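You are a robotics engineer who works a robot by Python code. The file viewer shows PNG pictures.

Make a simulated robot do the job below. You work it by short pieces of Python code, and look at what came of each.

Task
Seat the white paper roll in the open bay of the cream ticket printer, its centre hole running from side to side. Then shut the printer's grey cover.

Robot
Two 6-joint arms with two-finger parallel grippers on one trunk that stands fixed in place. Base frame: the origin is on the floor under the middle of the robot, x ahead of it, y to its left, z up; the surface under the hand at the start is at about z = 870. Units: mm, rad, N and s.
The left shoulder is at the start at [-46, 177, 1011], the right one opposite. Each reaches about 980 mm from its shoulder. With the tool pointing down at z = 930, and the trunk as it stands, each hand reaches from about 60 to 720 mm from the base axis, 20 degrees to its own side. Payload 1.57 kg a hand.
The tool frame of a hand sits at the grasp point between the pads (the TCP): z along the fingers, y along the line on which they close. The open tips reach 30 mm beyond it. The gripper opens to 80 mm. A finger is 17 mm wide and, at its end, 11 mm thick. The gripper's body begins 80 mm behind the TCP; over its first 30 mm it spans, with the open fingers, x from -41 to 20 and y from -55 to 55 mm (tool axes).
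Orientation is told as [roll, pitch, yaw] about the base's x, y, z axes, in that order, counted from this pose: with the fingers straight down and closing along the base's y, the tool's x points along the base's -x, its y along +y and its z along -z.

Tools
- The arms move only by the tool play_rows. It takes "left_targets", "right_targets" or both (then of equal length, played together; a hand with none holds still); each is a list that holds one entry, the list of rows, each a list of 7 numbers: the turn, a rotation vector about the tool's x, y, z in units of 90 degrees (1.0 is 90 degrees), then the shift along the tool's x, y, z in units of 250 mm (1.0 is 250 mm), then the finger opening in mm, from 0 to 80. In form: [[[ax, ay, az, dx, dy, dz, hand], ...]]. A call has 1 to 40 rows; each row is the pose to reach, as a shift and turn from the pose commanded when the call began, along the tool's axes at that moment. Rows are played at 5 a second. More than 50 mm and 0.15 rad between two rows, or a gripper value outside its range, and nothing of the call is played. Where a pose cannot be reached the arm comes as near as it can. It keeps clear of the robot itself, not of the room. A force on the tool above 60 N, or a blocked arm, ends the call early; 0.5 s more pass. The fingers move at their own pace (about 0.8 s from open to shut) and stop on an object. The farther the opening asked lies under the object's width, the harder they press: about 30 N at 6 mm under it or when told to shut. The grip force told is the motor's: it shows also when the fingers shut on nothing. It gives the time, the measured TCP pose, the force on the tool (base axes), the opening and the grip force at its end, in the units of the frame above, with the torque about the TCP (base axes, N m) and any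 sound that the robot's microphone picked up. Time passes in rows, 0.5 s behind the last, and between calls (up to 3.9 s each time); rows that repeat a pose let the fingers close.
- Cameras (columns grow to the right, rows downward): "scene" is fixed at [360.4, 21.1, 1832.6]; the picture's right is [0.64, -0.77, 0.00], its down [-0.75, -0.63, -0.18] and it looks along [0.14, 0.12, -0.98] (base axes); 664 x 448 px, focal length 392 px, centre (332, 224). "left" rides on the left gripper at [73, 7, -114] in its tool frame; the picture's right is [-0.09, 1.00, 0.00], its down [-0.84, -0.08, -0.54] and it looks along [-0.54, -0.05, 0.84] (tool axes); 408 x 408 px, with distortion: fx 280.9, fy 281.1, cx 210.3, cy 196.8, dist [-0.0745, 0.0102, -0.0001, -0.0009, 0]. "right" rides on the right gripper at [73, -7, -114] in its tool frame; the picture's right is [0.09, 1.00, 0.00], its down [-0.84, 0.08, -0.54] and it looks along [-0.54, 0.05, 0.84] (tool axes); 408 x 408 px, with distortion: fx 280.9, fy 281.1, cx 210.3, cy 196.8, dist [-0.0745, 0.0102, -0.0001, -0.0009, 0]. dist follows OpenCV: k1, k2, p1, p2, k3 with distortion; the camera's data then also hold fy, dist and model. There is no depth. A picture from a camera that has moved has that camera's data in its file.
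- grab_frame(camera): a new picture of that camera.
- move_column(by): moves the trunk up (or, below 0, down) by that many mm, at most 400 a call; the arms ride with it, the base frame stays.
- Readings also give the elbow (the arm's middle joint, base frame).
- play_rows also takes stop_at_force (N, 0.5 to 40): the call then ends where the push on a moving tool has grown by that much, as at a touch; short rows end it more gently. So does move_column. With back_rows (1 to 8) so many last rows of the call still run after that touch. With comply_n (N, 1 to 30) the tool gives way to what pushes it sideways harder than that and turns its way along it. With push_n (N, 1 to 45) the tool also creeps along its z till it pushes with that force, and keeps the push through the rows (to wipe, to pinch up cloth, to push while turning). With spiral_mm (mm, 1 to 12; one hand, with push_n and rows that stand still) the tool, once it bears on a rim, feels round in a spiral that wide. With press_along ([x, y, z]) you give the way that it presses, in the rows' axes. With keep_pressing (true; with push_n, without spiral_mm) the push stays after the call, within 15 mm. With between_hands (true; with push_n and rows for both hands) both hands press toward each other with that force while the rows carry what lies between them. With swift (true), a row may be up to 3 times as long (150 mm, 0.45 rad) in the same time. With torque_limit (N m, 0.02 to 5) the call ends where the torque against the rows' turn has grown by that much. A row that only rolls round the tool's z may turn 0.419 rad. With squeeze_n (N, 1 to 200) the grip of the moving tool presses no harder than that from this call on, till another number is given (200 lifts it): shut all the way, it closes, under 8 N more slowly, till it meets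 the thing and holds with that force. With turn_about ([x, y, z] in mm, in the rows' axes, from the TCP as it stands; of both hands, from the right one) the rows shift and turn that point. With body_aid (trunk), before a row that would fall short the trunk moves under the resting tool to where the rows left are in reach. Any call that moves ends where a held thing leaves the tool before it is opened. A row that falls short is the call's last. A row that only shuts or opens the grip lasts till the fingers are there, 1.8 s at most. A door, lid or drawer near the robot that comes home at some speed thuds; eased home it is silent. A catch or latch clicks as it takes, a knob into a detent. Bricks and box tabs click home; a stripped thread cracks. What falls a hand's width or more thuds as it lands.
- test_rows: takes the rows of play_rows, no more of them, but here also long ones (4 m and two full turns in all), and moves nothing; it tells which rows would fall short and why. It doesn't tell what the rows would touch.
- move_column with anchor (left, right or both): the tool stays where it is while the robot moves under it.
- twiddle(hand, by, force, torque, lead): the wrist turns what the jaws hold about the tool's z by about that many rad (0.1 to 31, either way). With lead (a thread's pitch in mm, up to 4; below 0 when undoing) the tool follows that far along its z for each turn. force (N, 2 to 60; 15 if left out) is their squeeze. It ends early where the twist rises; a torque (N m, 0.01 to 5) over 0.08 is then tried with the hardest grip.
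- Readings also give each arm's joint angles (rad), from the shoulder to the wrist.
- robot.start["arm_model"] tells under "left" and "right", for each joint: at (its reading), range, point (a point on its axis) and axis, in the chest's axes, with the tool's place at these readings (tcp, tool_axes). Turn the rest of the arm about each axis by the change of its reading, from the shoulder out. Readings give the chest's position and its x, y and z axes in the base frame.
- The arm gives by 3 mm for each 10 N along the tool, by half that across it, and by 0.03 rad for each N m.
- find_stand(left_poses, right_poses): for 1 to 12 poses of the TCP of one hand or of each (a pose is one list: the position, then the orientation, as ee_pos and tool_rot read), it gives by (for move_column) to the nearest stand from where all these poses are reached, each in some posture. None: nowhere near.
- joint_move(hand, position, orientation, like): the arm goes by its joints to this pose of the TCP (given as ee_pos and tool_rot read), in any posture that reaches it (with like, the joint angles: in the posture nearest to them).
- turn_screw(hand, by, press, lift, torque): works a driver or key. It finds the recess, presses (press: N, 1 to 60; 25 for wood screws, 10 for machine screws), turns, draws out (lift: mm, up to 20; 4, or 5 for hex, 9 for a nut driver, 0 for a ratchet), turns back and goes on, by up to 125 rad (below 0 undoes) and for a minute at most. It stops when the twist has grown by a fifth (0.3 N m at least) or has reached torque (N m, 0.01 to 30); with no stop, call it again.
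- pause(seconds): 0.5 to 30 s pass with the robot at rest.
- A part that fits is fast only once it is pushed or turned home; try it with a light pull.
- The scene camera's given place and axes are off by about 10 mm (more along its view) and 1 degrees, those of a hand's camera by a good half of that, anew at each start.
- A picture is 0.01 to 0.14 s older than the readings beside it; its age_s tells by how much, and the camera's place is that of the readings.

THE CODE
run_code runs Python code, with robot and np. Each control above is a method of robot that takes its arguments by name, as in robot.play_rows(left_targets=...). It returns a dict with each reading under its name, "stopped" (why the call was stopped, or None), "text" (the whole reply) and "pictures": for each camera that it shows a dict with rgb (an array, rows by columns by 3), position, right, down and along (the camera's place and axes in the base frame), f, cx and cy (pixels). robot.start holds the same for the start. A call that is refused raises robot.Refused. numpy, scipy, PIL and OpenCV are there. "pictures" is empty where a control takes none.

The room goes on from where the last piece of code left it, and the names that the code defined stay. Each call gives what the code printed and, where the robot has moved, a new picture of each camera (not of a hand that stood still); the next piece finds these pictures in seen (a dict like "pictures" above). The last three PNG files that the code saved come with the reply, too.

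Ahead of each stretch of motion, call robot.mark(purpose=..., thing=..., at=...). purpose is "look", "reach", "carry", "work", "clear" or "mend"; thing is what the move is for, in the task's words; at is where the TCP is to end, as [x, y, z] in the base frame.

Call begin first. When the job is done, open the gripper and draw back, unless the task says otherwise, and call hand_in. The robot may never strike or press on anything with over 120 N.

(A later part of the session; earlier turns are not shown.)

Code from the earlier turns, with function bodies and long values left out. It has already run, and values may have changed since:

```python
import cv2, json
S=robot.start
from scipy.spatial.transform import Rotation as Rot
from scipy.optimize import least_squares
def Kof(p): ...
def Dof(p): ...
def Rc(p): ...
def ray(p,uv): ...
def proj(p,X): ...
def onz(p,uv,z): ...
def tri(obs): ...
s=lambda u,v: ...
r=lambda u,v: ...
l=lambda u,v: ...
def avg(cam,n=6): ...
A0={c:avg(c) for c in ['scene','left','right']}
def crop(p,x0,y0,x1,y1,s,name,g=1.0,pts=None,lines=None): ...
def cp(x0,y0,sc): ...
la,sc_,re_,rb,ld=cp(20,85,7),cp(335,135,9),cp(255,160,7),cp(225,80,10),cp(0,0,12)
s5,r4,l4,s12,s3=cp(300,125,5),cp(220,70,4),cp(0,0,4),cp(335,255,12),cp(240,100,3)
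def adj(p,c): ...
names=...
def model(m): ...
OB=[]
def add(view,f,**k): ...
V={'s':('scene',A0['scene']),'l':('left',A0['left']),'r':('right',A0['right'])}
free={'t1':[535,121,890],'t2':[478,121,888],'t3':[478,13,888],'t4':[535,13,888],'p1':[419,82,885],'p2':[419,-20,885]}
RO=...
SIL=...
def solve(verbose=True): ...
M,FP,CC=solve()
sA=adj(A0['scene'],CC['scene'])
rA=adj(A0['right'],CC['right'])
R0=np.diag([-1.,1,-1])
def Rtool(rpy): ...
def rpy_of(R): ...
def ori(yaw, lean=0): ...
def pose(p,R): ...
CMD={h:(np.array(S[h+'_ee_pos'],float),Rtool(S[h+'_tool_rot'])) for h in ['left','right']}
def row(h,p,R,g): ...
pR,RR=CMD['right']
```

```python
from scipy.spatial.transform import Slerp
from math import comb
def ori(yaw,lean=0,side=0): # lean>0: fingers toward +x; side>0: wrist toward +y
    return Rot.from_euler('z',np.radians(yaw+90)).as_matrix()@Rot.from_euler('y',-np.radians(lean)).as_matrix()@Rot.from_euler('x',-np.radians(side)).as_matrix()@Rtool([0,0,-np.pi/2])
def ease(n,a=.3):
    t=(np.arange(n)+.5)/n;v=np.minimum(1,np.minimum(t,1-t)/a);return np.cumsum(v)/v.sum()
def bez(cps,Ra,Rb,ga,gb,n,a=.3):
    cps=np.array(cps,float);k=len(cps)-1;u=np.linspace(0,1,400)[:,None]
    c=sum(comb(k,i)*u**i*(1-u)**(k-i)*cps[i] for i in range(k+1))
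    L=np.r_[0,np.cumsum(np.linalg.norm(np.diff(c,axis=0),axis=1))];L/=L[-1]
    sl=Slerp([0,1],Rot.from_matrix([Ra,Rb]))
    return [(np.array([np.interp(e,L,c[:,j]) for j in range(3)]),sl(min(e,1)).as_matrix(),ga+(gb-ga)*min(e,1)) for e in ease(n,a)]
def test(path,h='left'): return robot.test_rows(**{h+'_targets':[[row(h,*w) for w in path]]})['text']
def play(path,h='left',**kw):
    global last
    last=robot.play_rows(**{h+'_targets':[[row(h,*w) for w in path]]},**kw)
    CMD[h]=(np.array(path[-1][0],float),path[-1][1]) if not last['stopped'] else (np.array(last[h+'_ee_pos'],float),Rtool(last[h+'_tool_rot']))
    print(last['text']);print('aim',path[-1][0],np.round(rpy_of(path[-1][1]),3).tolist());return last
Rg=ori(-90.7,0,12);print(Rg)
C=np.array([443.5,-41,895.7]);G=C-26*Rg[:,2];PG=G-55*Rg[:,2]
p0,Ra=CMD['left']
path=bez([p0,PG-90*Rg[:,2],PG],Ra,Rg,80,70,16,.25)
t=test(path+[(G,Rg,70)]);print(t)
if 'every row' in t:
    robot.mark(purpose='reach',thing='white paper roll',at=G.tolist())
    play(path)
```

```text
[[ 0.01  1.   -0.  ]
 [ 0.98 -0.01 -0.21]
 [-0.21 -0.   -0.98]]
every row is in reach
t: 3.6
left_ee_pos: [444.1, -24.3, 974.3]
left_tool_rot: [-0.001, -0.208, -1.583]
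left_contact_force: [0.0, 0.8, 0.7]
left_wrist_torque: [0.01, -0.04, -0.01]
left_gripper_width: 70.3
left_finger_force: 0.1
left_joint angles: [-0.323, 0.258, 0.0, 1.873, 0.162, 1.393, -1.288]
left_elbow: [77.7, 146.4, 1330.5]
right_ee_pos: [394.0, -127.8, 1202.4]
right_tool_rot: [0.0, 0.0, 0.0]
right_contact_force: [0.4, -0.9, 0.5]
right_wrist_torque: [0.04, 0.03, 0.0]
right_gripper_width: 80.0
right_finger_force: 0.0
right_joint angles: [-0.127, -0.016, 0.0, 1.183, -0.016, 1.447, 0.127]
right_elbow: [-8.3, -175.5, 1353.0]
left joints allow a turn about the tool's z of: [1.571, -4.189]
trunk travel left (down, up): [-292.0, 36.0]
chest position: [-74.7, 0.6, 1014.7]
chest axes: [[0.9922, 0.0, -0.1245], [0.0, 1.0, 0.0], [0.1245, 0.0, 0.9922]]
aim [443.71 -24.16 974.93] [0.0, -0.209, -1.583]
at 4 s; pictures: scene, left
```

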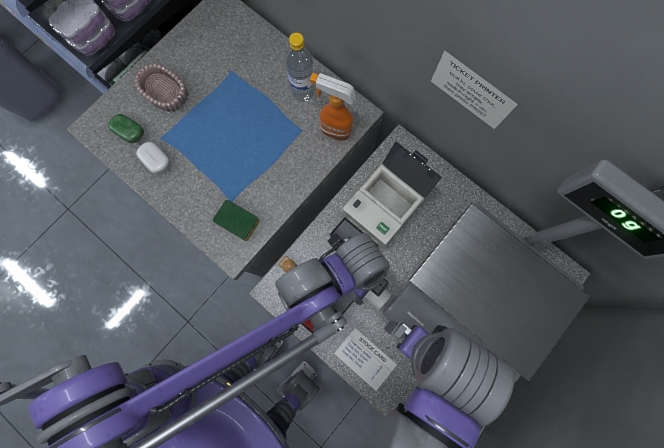

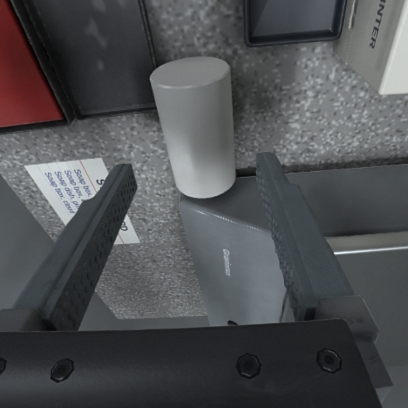

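```python
A1={'left':avg('left'),'right':avg('right')};T1=(np.array(last['left_ee_pos']),Rtool(last['left_tool_rot']))
def rollc(m):
    ax=np.array([-np.sin(m['ryaw']),np.cos(m['ryaw']),0]);C=np.array([m['rx'],m['ry'],m['z0']+m['rr']]);e1=np.cross(ax,[0,0,1]);th=np.linspace(0,2*np.pi,61)[:,None]
    return [C+sg*m['rl']/2*ax+m['rr']*(np.cos(th)*e1+np.sin(th)*np.array([0,0,1])) for sg in (1,-1)]
crop(adj(A1['left'],CC['left']),100,30,300,230,5,'a.png',.8,lines=rollc(M))
crop(adj(A1['left'],CC['left']),0,0,408,270,3,'b.png',.7,pts=list(FP.values())+[model(M)[k] for k in ['FR','gFR']])
crop(A1['right'],0,0,408,408,2,'c.png',.7)
```

```text
at 4 s; pictures: a.png, b.png, c.png
```

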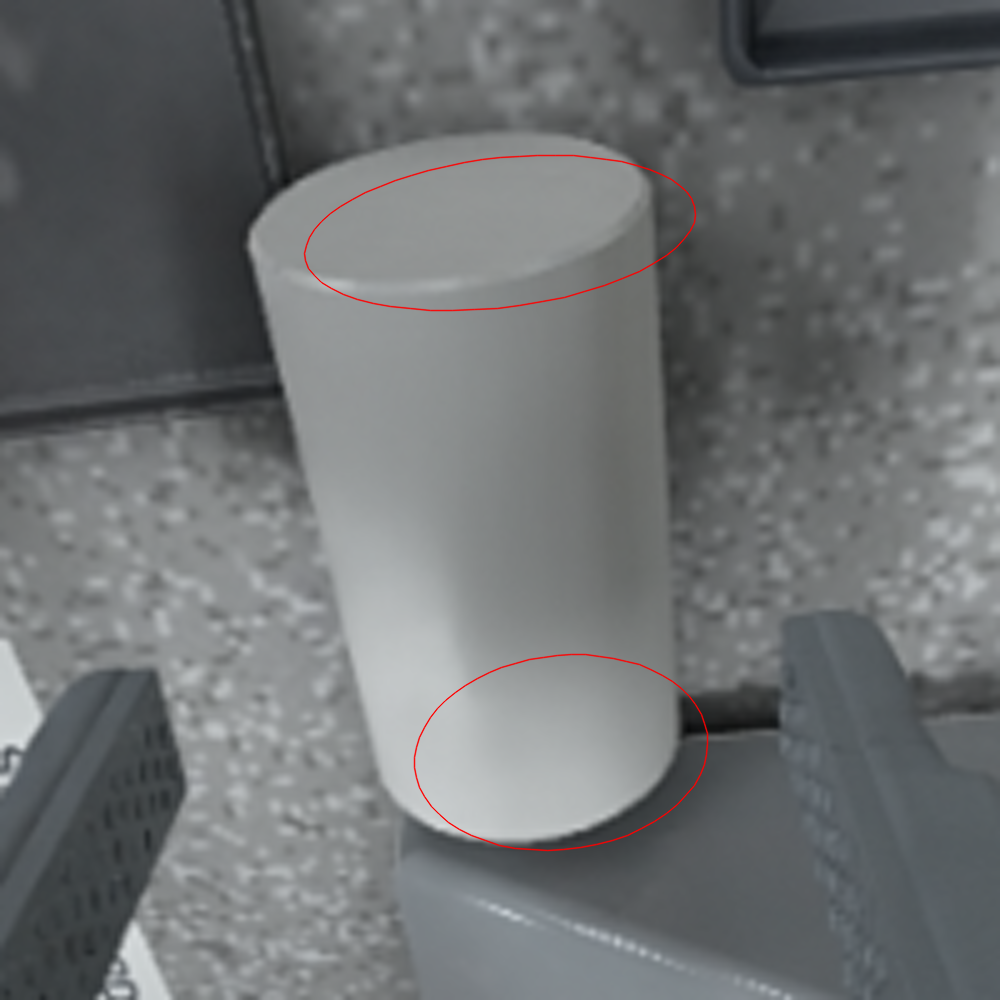

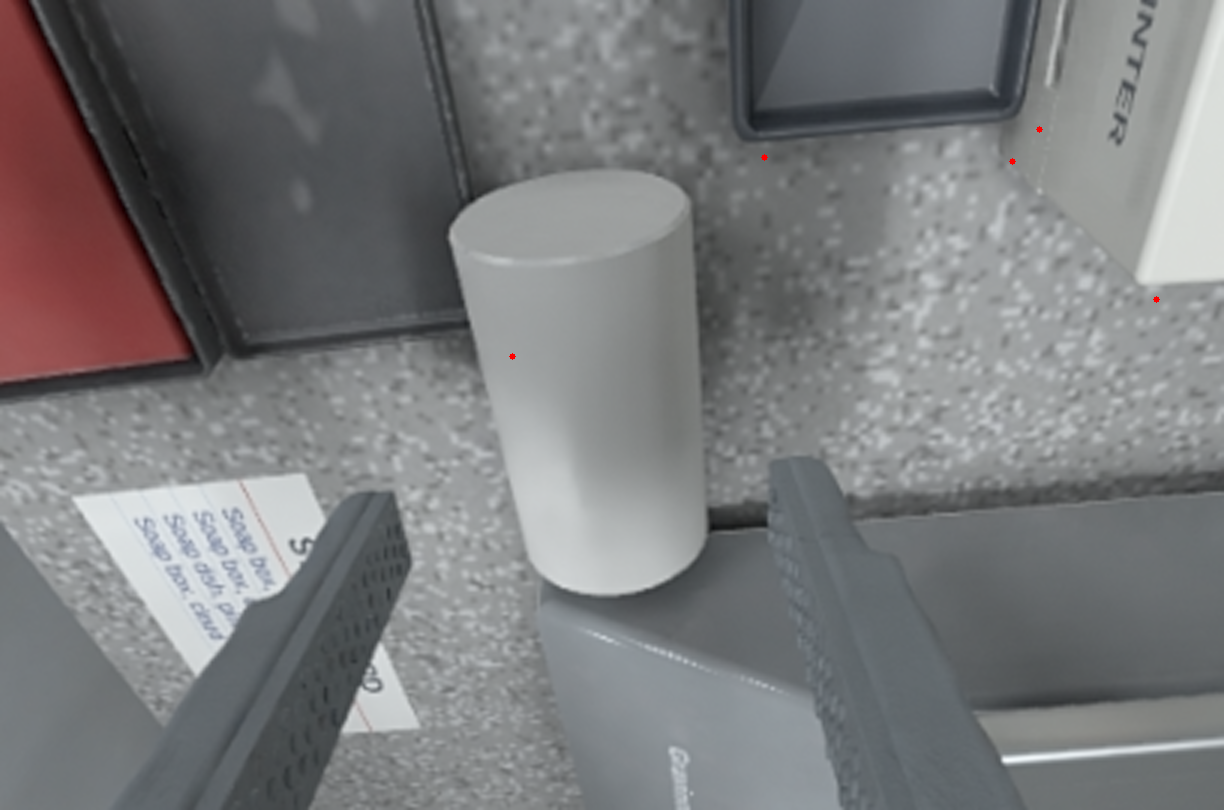

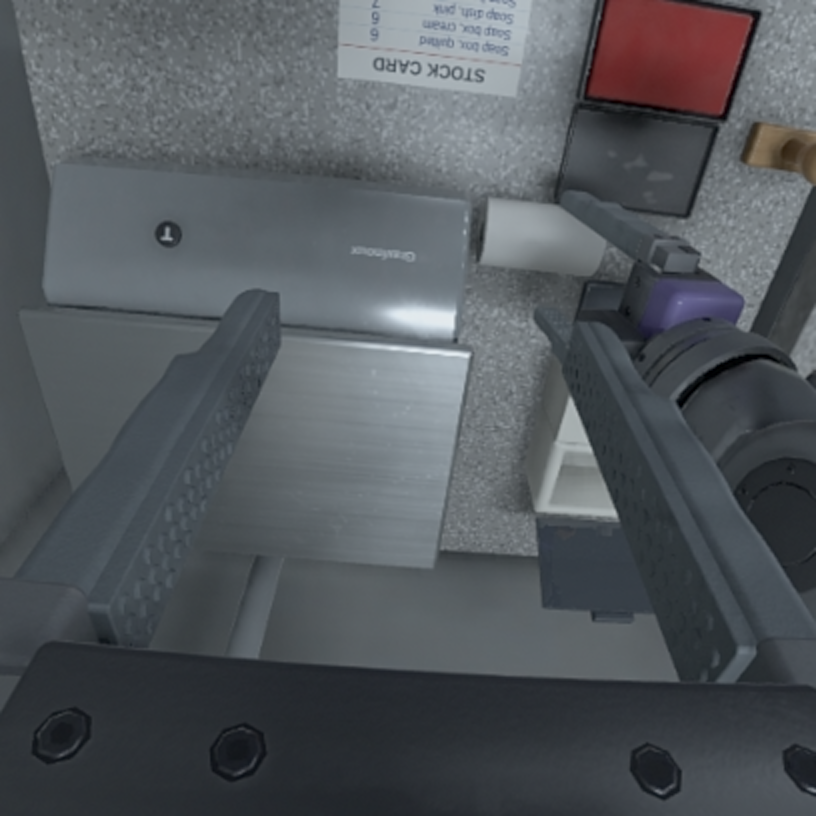

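```python
V['l1']=('left',A1['left']);a1,b1,c2=cp(100,30,5),cp(0,0,3),cp(0,0,2)
add('l1',b1,FR=(1138,283),gFR=(999,150),t3=(739,139),t4=(1018,118),k1=(304,474),k2=(419,729))
add('r',c2,k1=(517,97),k2=(337,78));add('s',s3,k1=(346,685),k2=(471,795))
free.update(k1=[345,-63,871],k2=[345,-190,871])
RO+=[('l1',1,a1(*u)) for u in [(249,243),(290,187),(400,143),(500,132),(600,146),(652,190),(600,242),(500,278),(400,290),(300,281)]]+[('l1',-1,a1(*u)) for u in [(383,783),(430,830),(500,842),(580,830),(650,792),(680,740)]]
SIL+=[('l1',a1(*u)) for u in [(255,275),(306,490),(375,755),(654,230),(667,480),(679,700)]]
TIP=[(A1['left'],T1,sx,sy*70.3/2,a1(*u)) for sx,sy,u in [(1,-1,(158,670)),(-1,-1,(187,790)),(1,1,(782,620)),(-1,1,(779,745))]]
names.update(tw=7,tz=30,tg=0)
EXTRA=[]
def solve(verbose=True):
    ks=list(names);fk=list(free);cams=['scene','left','right']
    x0=np.r_[[names[k] for k in ks],np.ravel([free[k] for k in fk]),np.zeros(18)]
    def un(x):
        m=dict(zip(ks,x));n=len(ks);f=dict(zip(fk,x[n:n+3*len(fk)].reshape(-1,3)));c=dict(zip(cams,x[-18:].reshape(3,6)));return m,f,c
    def res(x):
        m,f,c=un(x);Pm={**model(m),**f};VV={k:adj(p,c[n]) for k,(n,p) in V.items()};o=[]
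        for v,n,uv in OB: o+=list((proj(VV[v],Pm[n])[0]-uv)/(1.2 if n[0] in 'gti' else .6))
        ax=np.array([-np.sin(m['ryaw']),np.cos(m['ryaw']),0]);C=np.array([m['rx'],m['ry'],m['z0']+m['rr']]);e1=np.cross(ax,[0,0,1])
        th=np.linspace(0,2*np.pi,91)[:,None]
        for v,sg,uv in RO:
            q=proj(VV[v],C+sg*m['rl']/2*ax+m['rr']*(np.cos(th)*e1+np.sin(th)*np.array([0,0,1])))
            o.append(cv2.pointPolygonTest(q.astype(np.float32),(float(uv[0]),float(uv[1])),False)*(lambda a,b:np.linalg.norm(a+np.clip(((uv-a)*(b-a)).sum(1)/((b-a)**2).sum(1),0,1)[:,None]*(b-a)-uv,axis=1).min())(q[:-1],q[1:])/.6)
        for v,uv in SIL:
            oo,d=ray(VV[v],uv);n=np.cross(d,ax);n/=np.linalg.norm(n)
            o.append((abs(n@(C-oo))-m['rr'])/np.linalg.norm(C-oo)*VV[v]['f']/.6)
        for p,T,sx,y,uv in TIP:
            o+=list((proj(adj(p,c['left']),T[0]+T[1]@[sx*m['tw'],y+np.sign(y)*m['tg'],m['tz']])[0]-uv)/.7)
        for fn in EXTRA: o+=list(fn(m,Pm,VV))
        for n in cams:
            k=1 if n=='scene' else .55
            o+=list(c[n][:3]/(np.array([7,7,12])*k))+list(c[n][3:]/(0.012*k))
        o+=[(m['z0']-870)/5,(m['tz']-30)/1,m['tg']/.5]
        return np.array(o)
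    sol=least_squares(res,x0,loss='soft_l1',x_scale='jac',max_nfev=60)
    m,f,c=un(sol.x);sd=np.sqrt(np.diag(np.linalg.pinv(sol.jac.T@sol.jac)))
    print({k:(round(float(m[k]),3),round(float(e),2)) for k,e in zip(ks,sd)});print(f);print({k:np.r_[v[:3],np.degrees(v[3:])] for k,v in c.items()},np.std(sol.fun))
    return m,f,c
M,FP,CC=solve();print(model(M))
crop(adj(A1['left'],CC['left']),100,30,300,230,5,'a.png',.8,lines=rollc(M))
```

```text
{'x0': (540.793, 0.7), 'yc': (69.577, 1.23), 'yaw': (-0.004, 0.0), 'W': (128.241, 0.7), 'L1': (59.86, 0.69), 'L2': (83.289, 0.87), 'zt': (940.998, 2.04), 't': (9.554, 0.65), 'zf': (879.304, 3.45), 'cx': (175.622, 1.51), 'cz': (1021.361, 2.6), 'z0': (870.789, 2.12), 'rx': (444.717, 0.38), 'ry': (-34.532, 1.28), 'ryaw': (-0.003, 0.01), 'rr': (24.77, 0.2), 'rl': (86.4, 0.64), 'tw': (7.967, 0.24), 'tz': (29.773, 1.0), 'tg': (0.184, 0.36)}
{'t1': array([538.61, 122.84, 883.74]), 't2': array([481.52, 124.03, 879.43]), 't3': array([481.18,  14.86, 880.91]), 't4': array([538.91,  15.23, 883.3 ]), 'p1': array([420.31,  83.1 , 879.28]), 'p2': array([419.4 , -24.98, 881.16]), 'k1': array([353.13, -65.95, 871.36]), 'k2': array([ 352.48, -192.5 ,  871.47])}
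{'scene': array([ 4.11,  1.51,  5.46,  0.67,  0.12, -0.59]), 'left': array([10.18, -1.78, -1.17, -0.07, -0.25, -0.4 ]), 'right': array([ 0.97,  0.33,  4.96, -0.21, -0.17, -0.38])} 0.5709738425273664
{'FL': array([541.05, 133.7 , 941.  ]), 'FR': array([540.54,   5.46, 941.  ]), 'ML': array([600.91, 133.46, 941.  ]), 'MR': array([600.4 ,   5.22, 941.  ]), 'BL': array([684.2 , 133.12, 941.  ]), 'BR': array([683.68,   4.88, 941.  ]), 'iBR': array([674.17,  14.48, 941.  ]), 'iBL': array([674.61, 123.61, 941.  ]), 'iFR': array([609.99,  14.73, 941.  ]), 'iFL': array([610.43, 123.86, 941.  ]), 'fBR': array([674.17,  14.48, 879.3 ]), 'fBL': array([674.61, 123.61, 879.3 ]), 'fFR': array([609.99,  14.73, 879.3 ]), 'fFL': array([610.43, 123.86, 879.3 ]), 'gFL': array([541.05, 133.7 , 870.79]), 'gFR': array([540.54,   5.46, 870.79]), 'gBL': array([684.2 , 133.12, 870.79]), 'gBR': array([683.68,   4.88, 870.79]), 'CL': array([ 716.67,  132.99, 1021.36]), 'CR': array([ 716.16,    4.75, 1021.36])}
at 4 s; pictures: a.png
```

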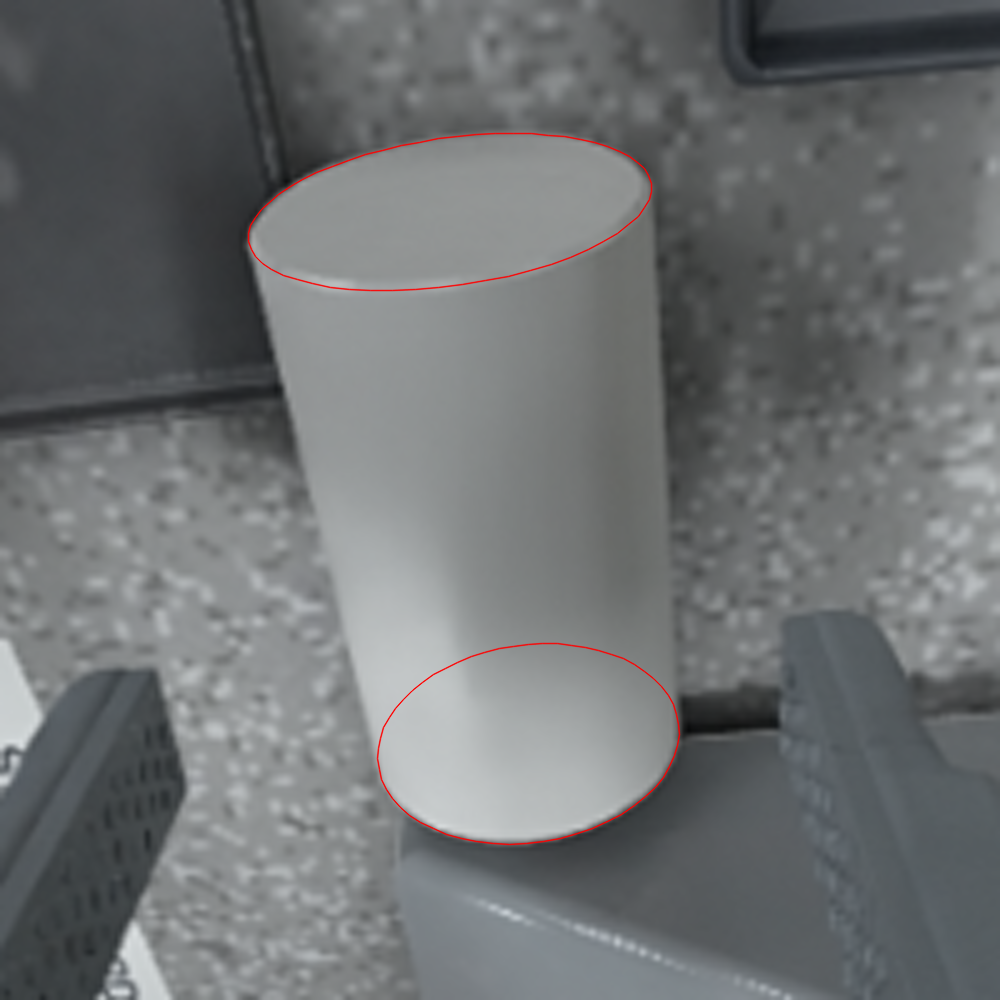

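```python
Rg=ori(-90.2,0,12)
C=np.array([444.5,-35.5,895.5]);G=C-25*Rg[:,2]
p0,Ra=CMD['left']
path=bez([p0,G-25*Rg[:,2],G],Ra,Rg,70,60,6,.4)
path+=[(G,Rg,0)]
robot.mark(purpose='reach',thing='white paper roll',at=G.tolist())
play(path,squeeze_n=20)
```

```text
t: 5.9
left_ee_pos: [444.0, -30.5, 920.5]
left_tool_rot: [-0.003, -0.21, -1.575]
left_contact_force: [0.8, -0.4, -0.5]
left_wrist_torque: [0.01, 0.02, -0.03]
left_gripper_width: 49.0
left_finger_force: 17.3
left_joint angles: [-0.33, 0.34, 0.0, 2.03, 0.161, 1.389, -1.271]
left_elbow: [104.6, 140.8, 1318.7]
right_ee_pos: [393.9, -127.7, 1202.4]
right_tool_rot: [0.0, 0.0, 0.0]
right_contact_force: [-0.5, -0.2, -0.3]
right_wrist_torque: [-0.01, 0.02, 0.03]
right_gripper_width: 80.0
right_finger_force: 0.1
right_joint angles: [-0.127, -0.016, 0.0, 1.183, -0.016, 1.447, 0.127]
right_elbow: [-8.3, -175.5, 1353.0]
left joints allow a turn about the tool's z of: [1.745, -4.189]
trunk travel left (down, up): [-292.0, 36.0]
chest position: [-74.8, 0.6, 1014.7]
chest axes: [[0.9922, 0.0, -0.1245], [0.0, 1.0, 0.0], [0.1245, 0.0, 0.9922]]
aim [444.52 -30.3  919.95] [0.0, -0.209, -1.574]
at 6 s; pictures: scene, left
```

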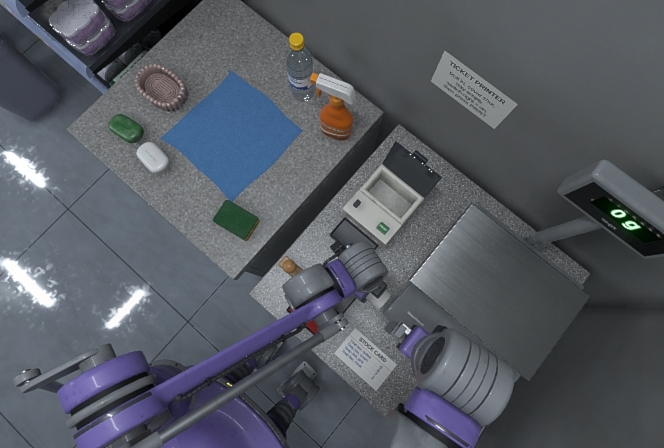

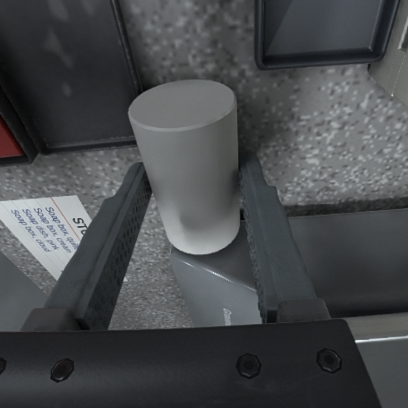

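```python
A2={'left':avg('left')};T2=(np.array(last['left_ee_pos']),Rtool(last['left_tool_rot']))
crop(adj(A2['left'],CC['left']),100,65,300,265,5,'a.png',.7,lines=rollc(M),pts=[T2[0]+T2[1]@[sx*8,sy*24.5,30] for sx in(1,-1) for sy in (1,-1)])
off=G-np.array([444.5,M['ry'],895.5])
cps=np.array([G-off,(444.5,-8,1010),(520,69,1030),(642.3,69.2,1050),(642.3,69.2,978)])+off
path=bez(cps,Rg,Rg,0,0,16,.3)
for w in path: print(w[0]-off)
print(test(path))
```

```text
[444.52 -33.84 898.4 ]
[444.81 -31.57 907.04]
[446.13 -27.12 921.2 ]
[450.01 -19.52 940.21]
[458.89  -7.77 962.58]
[473.26   6.19 982.92]
[492.05  20.33 999.13]
[ 514.28   33.56 1011.26]
[ 539.04   45.22 1019.49]
[ 565.58   54.94 1023.74]
[ 593.14   62.42 1023.18]
[ 618.43   67.07 1016.02]
[ 634.53   68.82 1003.17]
[640.89  69.17 989.81]
[642.22  69.2  980.98]
[642.3  69.2 978. ]
every row is in reach
at 6 s; pictures: scene, a.png
```

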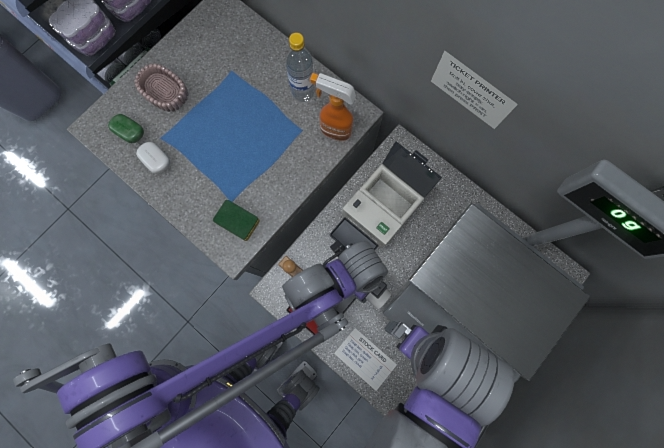

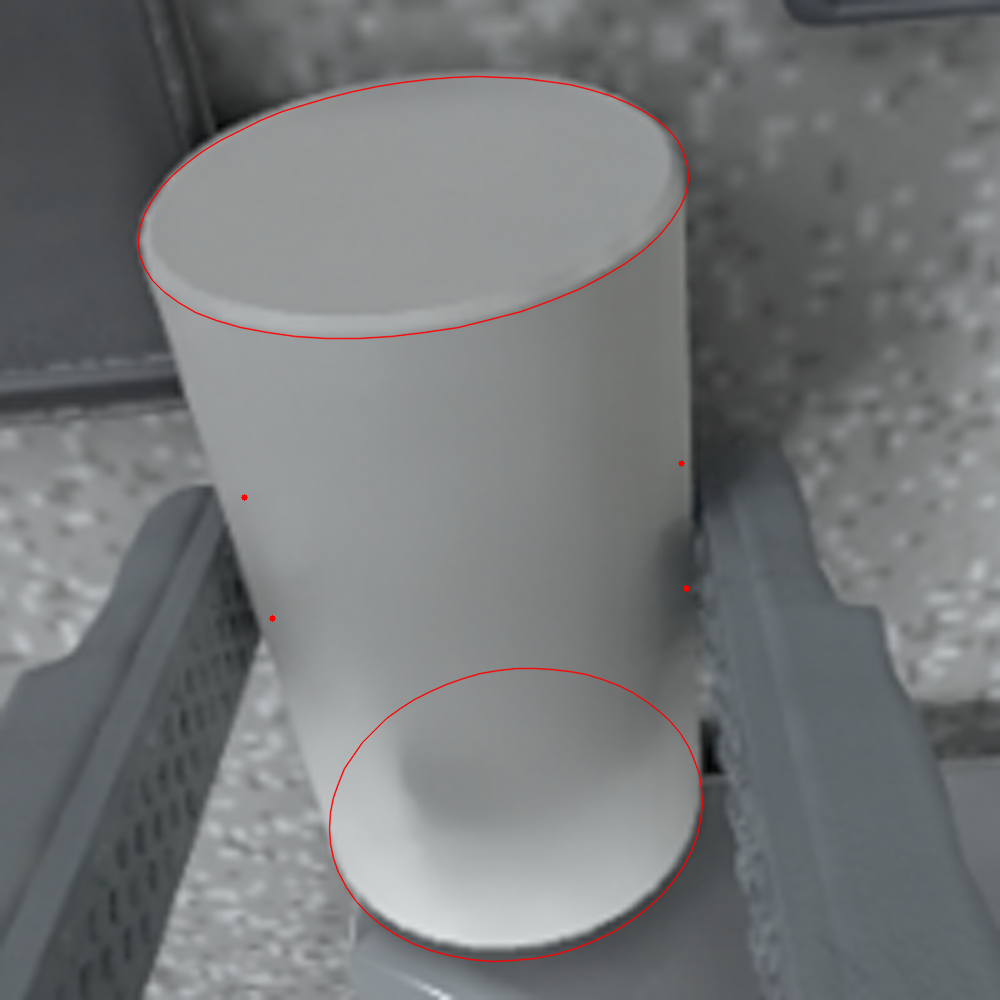

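```python
robot.mark(purpose='carry',thing='white paper roll',at=(np.array([642.3,69.2,950])+off).tolist())
play(path)
```

```text
t: 9.4
left_ee_pos: [642.4, 73.3, 1002.1]
left_tool_rot: [-0.003, -0.21, -1.575]
left_contact_force: [-0.1, 0.0, -1.8]
left_wrist_torque: [0.01, 0.03, 0.01]
left_gripper_width: 49.0
left_finger_force: 17.3
left_joint angles: [-0.087, 0.808, 0.0, 1.405, 0.199, 1.433, -1.513]
left_elbow: [229.2, 154.1, 1215.7]
right_ee_pos: [394.0, -127.7, 1202.4]
right_tool_rot: [0.0, 0.0, 0.0]
right_contact_force: [0.2, 0.4, 0.4]
right_wrist_torque: [0.01, 0.0, 0.0]
right_gripper_width: 80.0
right_finger_force: 0.0
right_joint angles: [-0.127, -0.016, 0.0, 1.183, -0.016, 1.447, 0.127]
right_elbow: [-8.3, -175.5, 1353.0]
left joints allow a turn about the tool's z of: [1.396, -4.538]
trunk travel left (down, up): [-292.0, 36.0]
chest position: [-74.7, 0.6, 1014.7]
chest axes: [[0.9922, 0.0, -0.1246], [0.0, 1.0, 0.0], [0.1246, 0.0, 0.9922]]
aim [ 642.32   73.43 1002.45] [0.0, -0.209, -1.574]
at 9 s; pictures: scene, left
```

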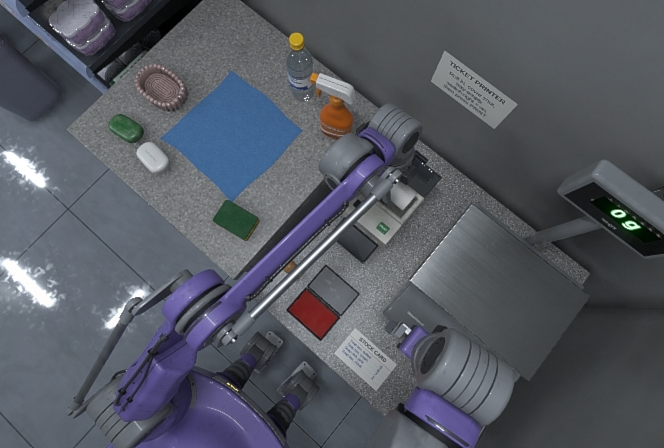

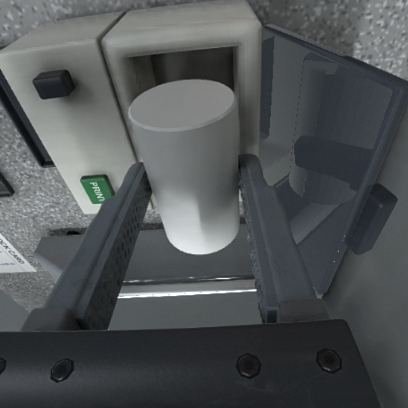

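```python
A3={'left':avg('left')};T3=(np.array(last['left_ee_pos']),Rtool(last['left_tool_rot']))
def seg(a,b): return np.linspace(a,b,12)
def wire(m):
    Q=model(m);return [seg(Q[a],Q[b]) for a,b in [('FL','FR'),('FL','BL'),('FR','BR'),('ML','MR'),('BL','BR'),('iFL','iFR'),('iFL','iBL'),('iBL','iBR'),('iBR','iFR'),('CL','CR'),('CL','BL'),('CR','BR')]]
crop(adj(A3['left'],CC['left']),0,0,408,330,3,'a.png',.65,lines=wire(M))
crop(A3['left'],0,0,290,230,4,'b.png',.65)
crop(A3['left'],230,0,408,320,4,'c.png',.55)
```

```text
at 9 s; pictures: a.png, b.png, c.png
```

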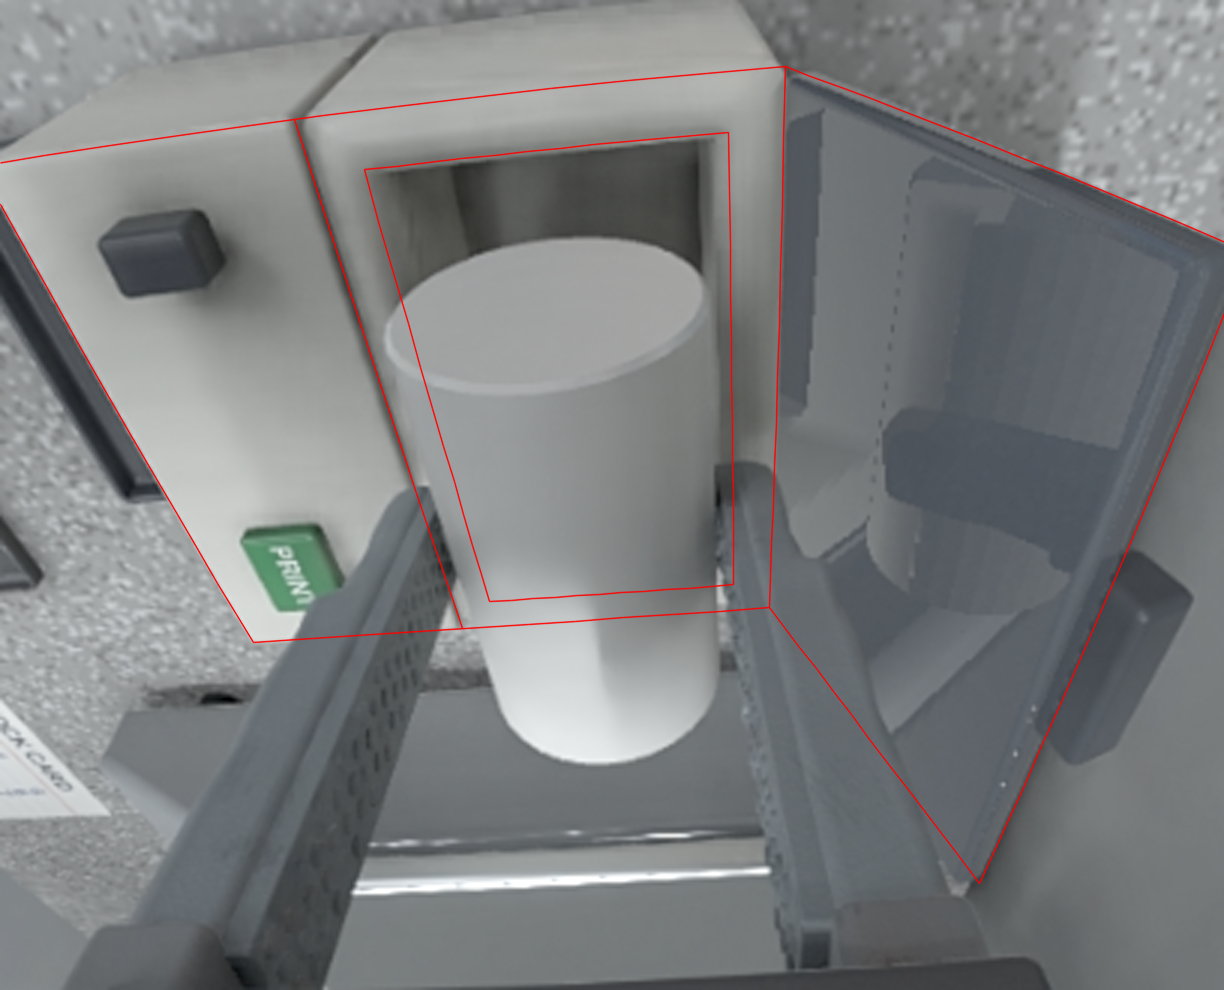

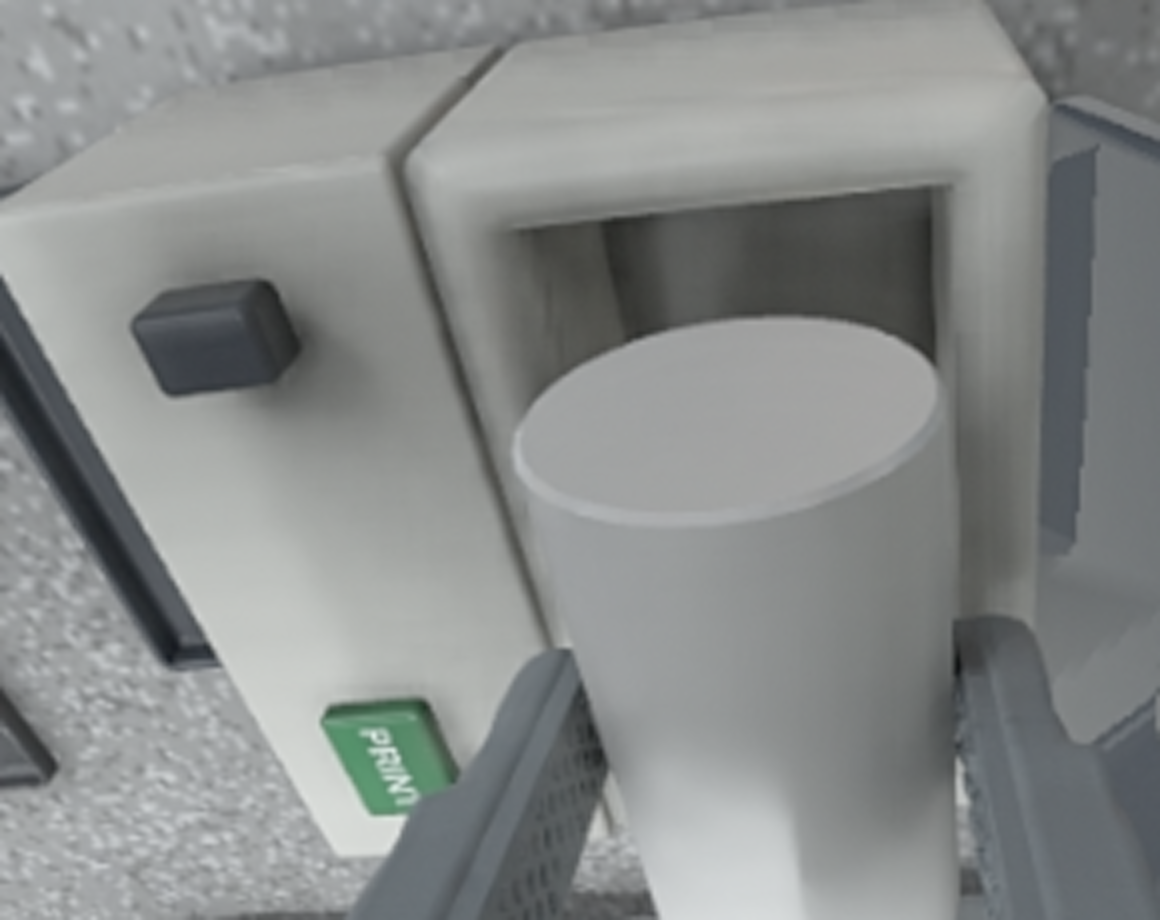

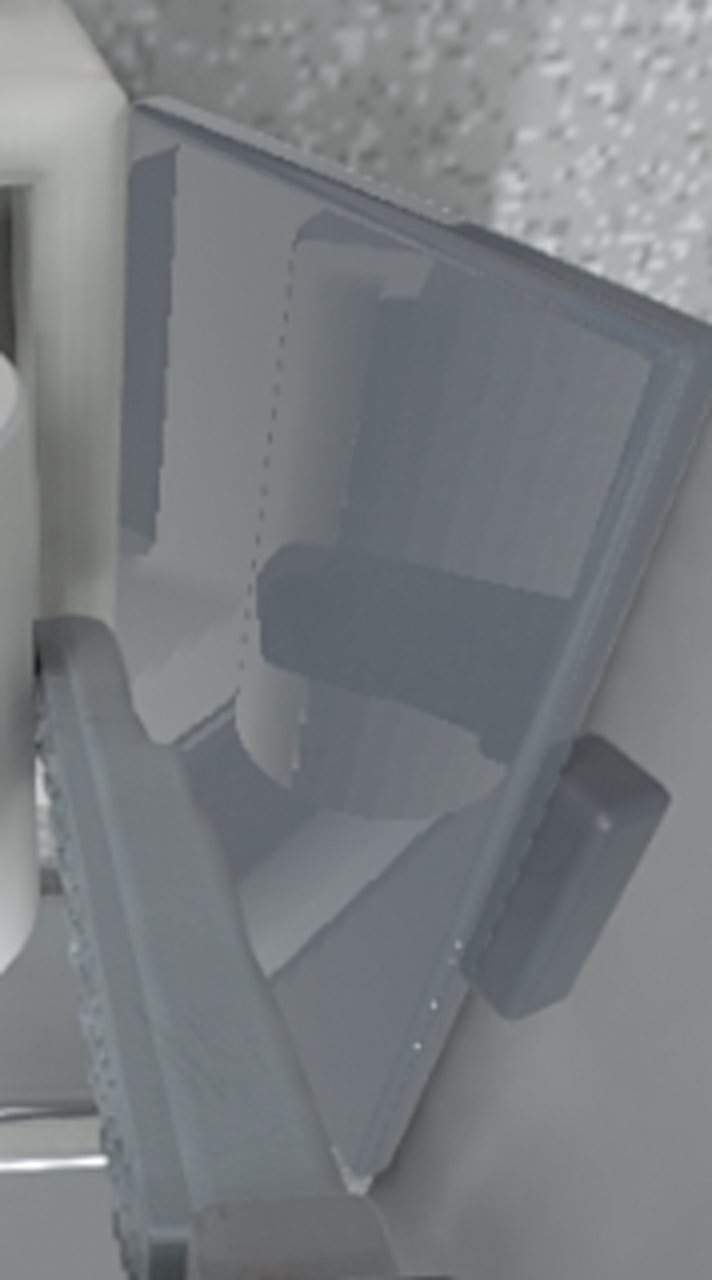

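```python
V['l3']=('left',A3['left']);V['l2']=('left',A2['left']);b3,c3,a2=cp(0,0,4),cp(230,0,4),cp(100,65,5)
add('l3',b3,ML=(390,155),FR=(335,857),BL=(1048,90),t4=(172,668));add('l3',c3,CR=(372,1178))
add('l2',a2,t3=(792,22))
RO+=[('l2',1,a2(*u)) for u in [(139,240),(220,130),(470,71),(640,112),(689,180),(560,293),(340,337),(200,312)]]
SIL+=[('l2',a2(*u)) for u in [(155,300),(212,480),(320,800),(686,230),(692,480),(700,760)]]
M,FP,CC=solve();Q=model(M);print(Q)
l3=adj(A3['left'],CC['left']);sA=adj(A0['scene'],CC['scene']);rA=adj(A0['right'],CC['right']);lA=adj(A0['left'],CC['left'])
for u in [(603,222),(628,338),(932,190),(937,355)]: print('floor edge',onz(l3,b3(*u),882))
for u in [(510,229),(950,184)]: print('inner left rim',onz(l3,b3(*u),M['zt']-1))
print('tabR',tri([(l3,c3(515,1021)),(rA,re_(290,1040))]),'tabL',tri([(l3,c3(603,823)),(rA,re_(436,1043))]))
print('tabR out',tri([(l3,c3(568,998)),(rA,re_(290,1057)),(sA,sc_(840,222))]),'tabL out',tri([(l3,c3(672,797)),(rA,re_(432,1061)),(sA,sc_(730,138))]))
def ony(p,uv,y):
    o,d=ray(p,uv); return o+d*(y-o[1])/d[1]
for u in [(603,823),(672,797),(598,733),(560,772)]: print('tab side',ony(l3,c3(*u),M['yc']+16))
for u in [(133,103),(165,96),(690,345),(712,325)]: print('cover side',ony(l3,c3(*u),M['yc']+M['W']/2-.5))
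```

```text
{'x0': (540.851, 0.37), 'yc': (70.279, 0.62), 'yaw': (-0.005, 0.0), 'W': (128.277, 0.39), 'L1': (59.627, 0.47), 'L2': (83.452, 0.45), 'zt': (941.591, 1.16), 't': (9.628, 0.61), 'zf': (879.595, 2.72), 'cx': (174.096, 0.52), 'cz': (1021.907, 1.31), 'z0': (871.156, 1.38), 'rx': (444.805, 0.26), 'ry': (-34.145, 0.7), 'ryaw': (-0.0, 0.0), 'rr': (24.729, 0.16), 'rl': (86.581, 0.48), 'tw': (8.006, 0.24), 'tz': (29.842, 0.97), 'tg': (0.33, 0.3)}
{'t1': array([538.5 , 123.41, 884.06]), 't2': array([481.34, 124.44, 879.96]), 't3': array([481.04,  15.36, 881.1 ]), 't4': array([532.27,  21.35, 899.79]), 'p1': array([420.23,  83.45, 879.87]), 'p2': array([419.7 , -24.33, 880.73]), 'k1': array([353.44, -65.47, 871.99]), 'k2': array([ 353.01, -191.84,  872.07])}
{'scene': array([ 3.6 ,  1.77,  6.74,  0.71,  0.13, -0.63]), 'left': array([ 9.91, -1.69, -1.93, -0.05, -0.13, -0.45]), 'right': array([ 0.79,  0.57,  5.42, -0.21, -0.06, -0.41])} 2.2808612654235936
{'FL': array([541.18, 134.42, 941.59]), 'FR': array([540.53,   6.14, 941.59]), 'ML': array([600.8 , 134.11, 941.59]), 'MR': array([600.15,   5.84, 941.59]), 'BL': array([684.25, 133.69, 941.59]), 'BR': array([683.6 ,   5.41, 941.59]), 'iBR': array([674.02,  15.09, 941.59]), 'iBL': array([674.58, 124.11, 941.59]), 'iFR': array([609.83,  15.42, 941.59]), 'iFL': array([610.38, 124.44, 941.59]), 'fBR': array([674.02,  15.09, 879.59]), 'fBL': array([674.58, 124.11, 879.59]), 'fFR': array([609.83,  15.42, 879.59]), 'fFL': array([610.38, 124.44, 879.59]), 'gFL': array([541.18, 134.42, 871.16]), 'gFR': array([540.53,   6.14, 871.16]), 'gBL': array([684.25, 133.69, 871.16]), 'gBR': array([683.6 ,   5.41, 871.16]), 'CL': array([ 715.27,  133.53, 1021.91]), 'CR': array([ 714.62,    5.26, 1021.91])}
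floor edge [613.05 105.47 882.  ]
floor edge [612.93  83.54 882.  ]
floor edge [673.04 105.21 882.  ]
floor edge [672.8   74.26 882.  ]
inner left rim [613.33 123.25 940.59]
inner left rim [671.98 123.12 940.59]
tabR (array([ 721.91,   50.42, 1024.04]), [0.3, 0.3]) tabL (array([ 719.76,   86.52, 1024.91]), [0.6, 0.6])
tabR out (array([ 728.04,   53.  , 1023.44]), [0.1, 0.8, 0.8]) tabL out (array([ 726.92,   87.55, 1024.06]), [0.4, 0.6, 0.9])
tab side [ 720.22   86.28 1025.2 ]
tab side [ 728.48   86.28 1022.46]
tab side [ 725.21   86.28 1012.63]
tab side [ 718.93   86.28 1017.91]
cover side [683.73 133.92 949.74]
cover side [687.86 133.92 947.72]
cover side [ 711.63  133.92 1023.64]
cover side [ 714.83  133.92 1020.63]
at 9 s; pictures: none, as the robot has not moved
```

```python
OB[:]=[o for o in OB if not(o[0]=='l3' and o[1]=='t4')]
p0,Ra=CMD['left'];D=np.array([642.6,74.0,975.2])
robot.mark(purpose='carry',thing='white paper roll',at=D.tolist())
res=play(bez([p0,D],Rg,Rg,0,0,6,.3),stop_at_force=5)
if abs(res['left_ee_pos'][2]-D[2])<4:
    robot.mark(purpose='clear',thing='white paper roll',at=D.tolist())
    play([(CMD['left'][0],CMD['left'][1],55)])
```

```text
t: 11.1
left_ee_pos: [643.3, 74.1, 974.6]
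left_tool_rot: [-0.003, -0.208, -1.575]
left_contact_force: [0.3, 0.3, -0.9]
left_wrist_torque: [-0.04, 0.0, 0.0]
left_gripper_width: 49.0
left_finger_force: 17.8
left_joint angles: [-0.087, 0.808, 0.0, 1.489, 0.199, 1.433, -1.515]
left_elbow: [230.6, 154.2, 1215.8]
right_ee_pos: [394.0, -127.7, 1202.4]
right_tool_rot: [0.0, 0.0, 0.0]
right_contact_force: [0.1, 0.2, -0.9]
right_wrist_torque: [-0.01, -0.04, 0.01]
right_gripper_width: 80.0
right_finger_force: 0.1
right_joint angles: [-0.127, -0.016, 0.0, 1.183, -0.016, 1.447, 0.127]
right_elbow: [-8.3, -175.5, 1353.0]
left joints allow a turn about the tool's z of: [1.396, -4.538]
trunk travel left (down, up): [-292.0, 36.0]
chest position: [-74.7, 0.6, 1014.7]
chest axes: [[0.9922, 0.0, -0.1246], [0.0, 1.0, 0.0], [0.1246, 0.0, 0.9922]]
aim [642.6  74.  975.2] [0.0, -0.209, -1.574]
t: 12.1
left_ee_pos: [643.2, 74.1, 974.5]
left_tool_rot: [-0.003, -0.208, -1.575]
left_contact_force: [0.1, -0.1, 0.5]
left_mean force: [-0.32, 0.32, -0.34]
left_wrist_torque: [-0.02, -0.01, 0.0]
left_gripper_width: 55.1
left_finger_force: 0.0
left_joint angles: [-0.086, 0.81, 0.0, 1.489, 0.199, 1.433, -1.515]
left_elbow: [231.1, 155.9, 1211.0]
right_ee_pos: [393.6, -127.7, 1202.4]
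right_tool_rot: [0.0, 0.0, 0.0]
right_contact_force: [-0.1, 0.1, 0.7]
right_mean force: [-0.18, -0.01, -0.06]
right_wrist_torque: [-0.01, -0.01, 0.03]
right_gripper_width: 80.0
right_finger_force: 0.1
right_joint angles: [-0.127, -0.016, 0.0, 1.183, -0.016, 1.447, 0.127]
right_elbow: [-8.3, -175.5, 1353.0]
left joints allow a turn about the tool's z of: [1.396, -4.538]
trunk travel left (down, up): [-292.0, 36.0]
chest position: [-75.0, 0.6, 1014.7]
chest axes: [[0.9922, 0.0, -0.1243], [0.0, 1.0, 0.0], [0.1243, 0.0, 0.9922]]
aim [642.6  74.  975.2] [0.0, -0.209, -1.574]
at 12 s; pictures: scene, left
```

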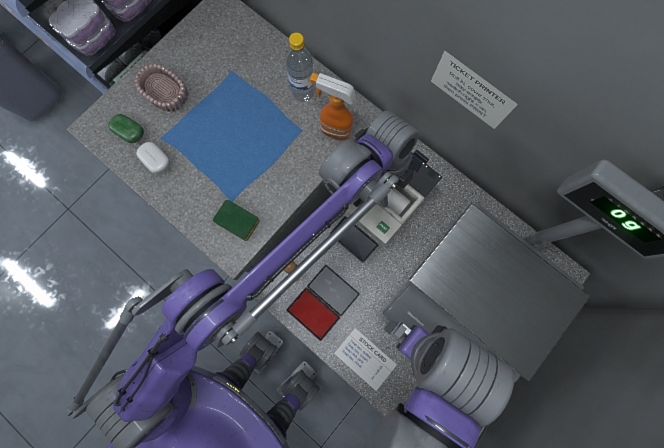

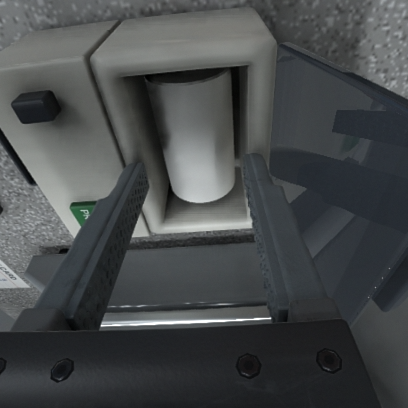

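```python
A4={'left':avg('left')};l4_=adj(A4['left'],CC['left'])
crop(l4_,70,0,310,250,4,'a.png',.65,lines=rollc({**M,'rx':643,'ry':69.8,'z0':881})+wire(M))
H=np.array([684.5,945.])
def un_(th): a=np.radians(th);return np.array([-np.cos(a),np.sin(a)]),np.array([np.sin(a),np.cos(a)])
def cpt(th,u,n): U,N=un_(th);return H+u*U+n*N
def et(lam): a=np.radians(lam);return np.array([np.cos(a),np.sin(a)]),np.array([np.sin(a),-np.cos(a)])
def cover(th): return np.array([cpt(th,*q) for q in [(0,-3),(83,-3),(83,3),(88,3),(88,15),(77,15),(77,3),(0,3)]])
def finger(c,lam,w,sg):
    e,t=et(lam);return np.array([c+sg*(w/2+a)*e-b*t for a,b in [(0,0),(11,0),(11,35),(16,39),(16,110),(0,110)]])
def dens(P): return np.vstack([np.linspace(P[i],P[(i+1)%len(P)],25) for i in range(len(P))])
def gap(P,Qq): return min(min(-cv2.pointPolygonTest(b.astype(np.float32),(float(x),float(y)),True) for x,y in dens(a)) for a,b in [(P,Qq),(Qq,P)])
body=np.array([(541,871),(541,942.5),(684,942.5),(684,871)])
def wp(c,lam,w,side=0,y=69.7):
    R=ori(-90.2,lam,side);return (np.array([c[0],y,c[1]])-30*R[:,2],R,float(w))
def push_c(th,lam,w,s,g=0):
    e,t=et(lam);return cpt(th,88,15)+s*t+(g-w/2)*e
cs=push_c(110,22,46,8,4);print(cs)
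tip0=CMD['left'][0]+30*CMD['left'][1][:,2];print(tip0)
n=12;ee=ease(n,.3)
pp=bez([(tip0[0],0,tip0[2]),(638,0,1030),(693,0,1072),(cs[0],0,cs[1])],Rg,Rg,55,46,n,.3)
reach=[]
for (p,_,w),k in zip(pp,ee):
    k2=min(1,k/.8);c=p[[0,2]];lam=22*k2
    reach.append(wp(c,lam,w,12*(1-k2),tip0[1]+(69.7-tip0[1])*k))
    print(c,round(lam,1),round(w,1),[round(gap(finger(c,lam,w,sg),cover(110)),1) for sg in(1,-1)])
arc=[]
for k in ease(9,.3):
    th=112.5+(68-112.5)*k;w=np.interp(th,[82,106],[28,46]);s_=np.interp(th,[85,110],[14,8]);c=push_c(th,22,w,s_)
    arc.append(wp(c,22,w));print(round(th,1),c,round(w,1),[round(gap(finger(c,22,w,sg),cover(min(th,110))),1) for sg in(1,-1)])
print(test(reach+arc))
```

```text
[ 714.07 1008.03]
[642.58  67.76 945.86]
[642.46 948.43] 0.5 54.9 [1.7, 66.7]
[642.31 956.15] 1.8 54.4 [5.0, 67.2]
[642.84 969.02] 4.1 53.7 [9.8, 68.9]
[645.36 986.86] 7.2 52.6 [14.9, 71.5]
[ 650.48 1004.67] 10.5 51.6 [17.7, 71.6]
[ 658.8 1021.2] 13.8 50.5 [17.1, 68.2]
[ 671.49 1034.57] 17.0 49.4 [21.4, 59.6]
[ 689.07 1038.59] 20.3 48.4 [21.1, 43.2]
[ 703.67 1028.61] 22 47.3 [13.0, 25.2]
[ 710.31 1017.61] 22 46.6 [5.0, 14.9]
[ 713.24 1010.46] 22 46.1 [4.2, 9.5]
[ 714.07 1008.03] 22 46.0 [4.0, 7.9]
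111.2 [ 711.98 1005.59] 46.0 [1.1, 9.0]
107.3 [ 706.9  1007.93] 46.0 [0.0, 12.1]
100.8 [ 700.02 1011.29] 42.1 [-0.0, 11.9]
93.8 [ 692.63 1013.9 ] 36.8 [0.0, 10.0]
86.7 [ 684.93 1015.21] 31.6 [-0.0, 7.5]
79.7 [ 675.8  1016.04] 28.0 [-0.0, 6.6]
73.2 [ 665.7  1015.36] 28.0 [-0.0, 8.6]
69.3 [ 659.69 1014.4 ] 28.0 [0.0, 9.7]
68.0 [ 657.71 1013.99] 28.0 [-0.0, 10.0]
every row is in reach
at 12 s; pictures: scene, a.png
```

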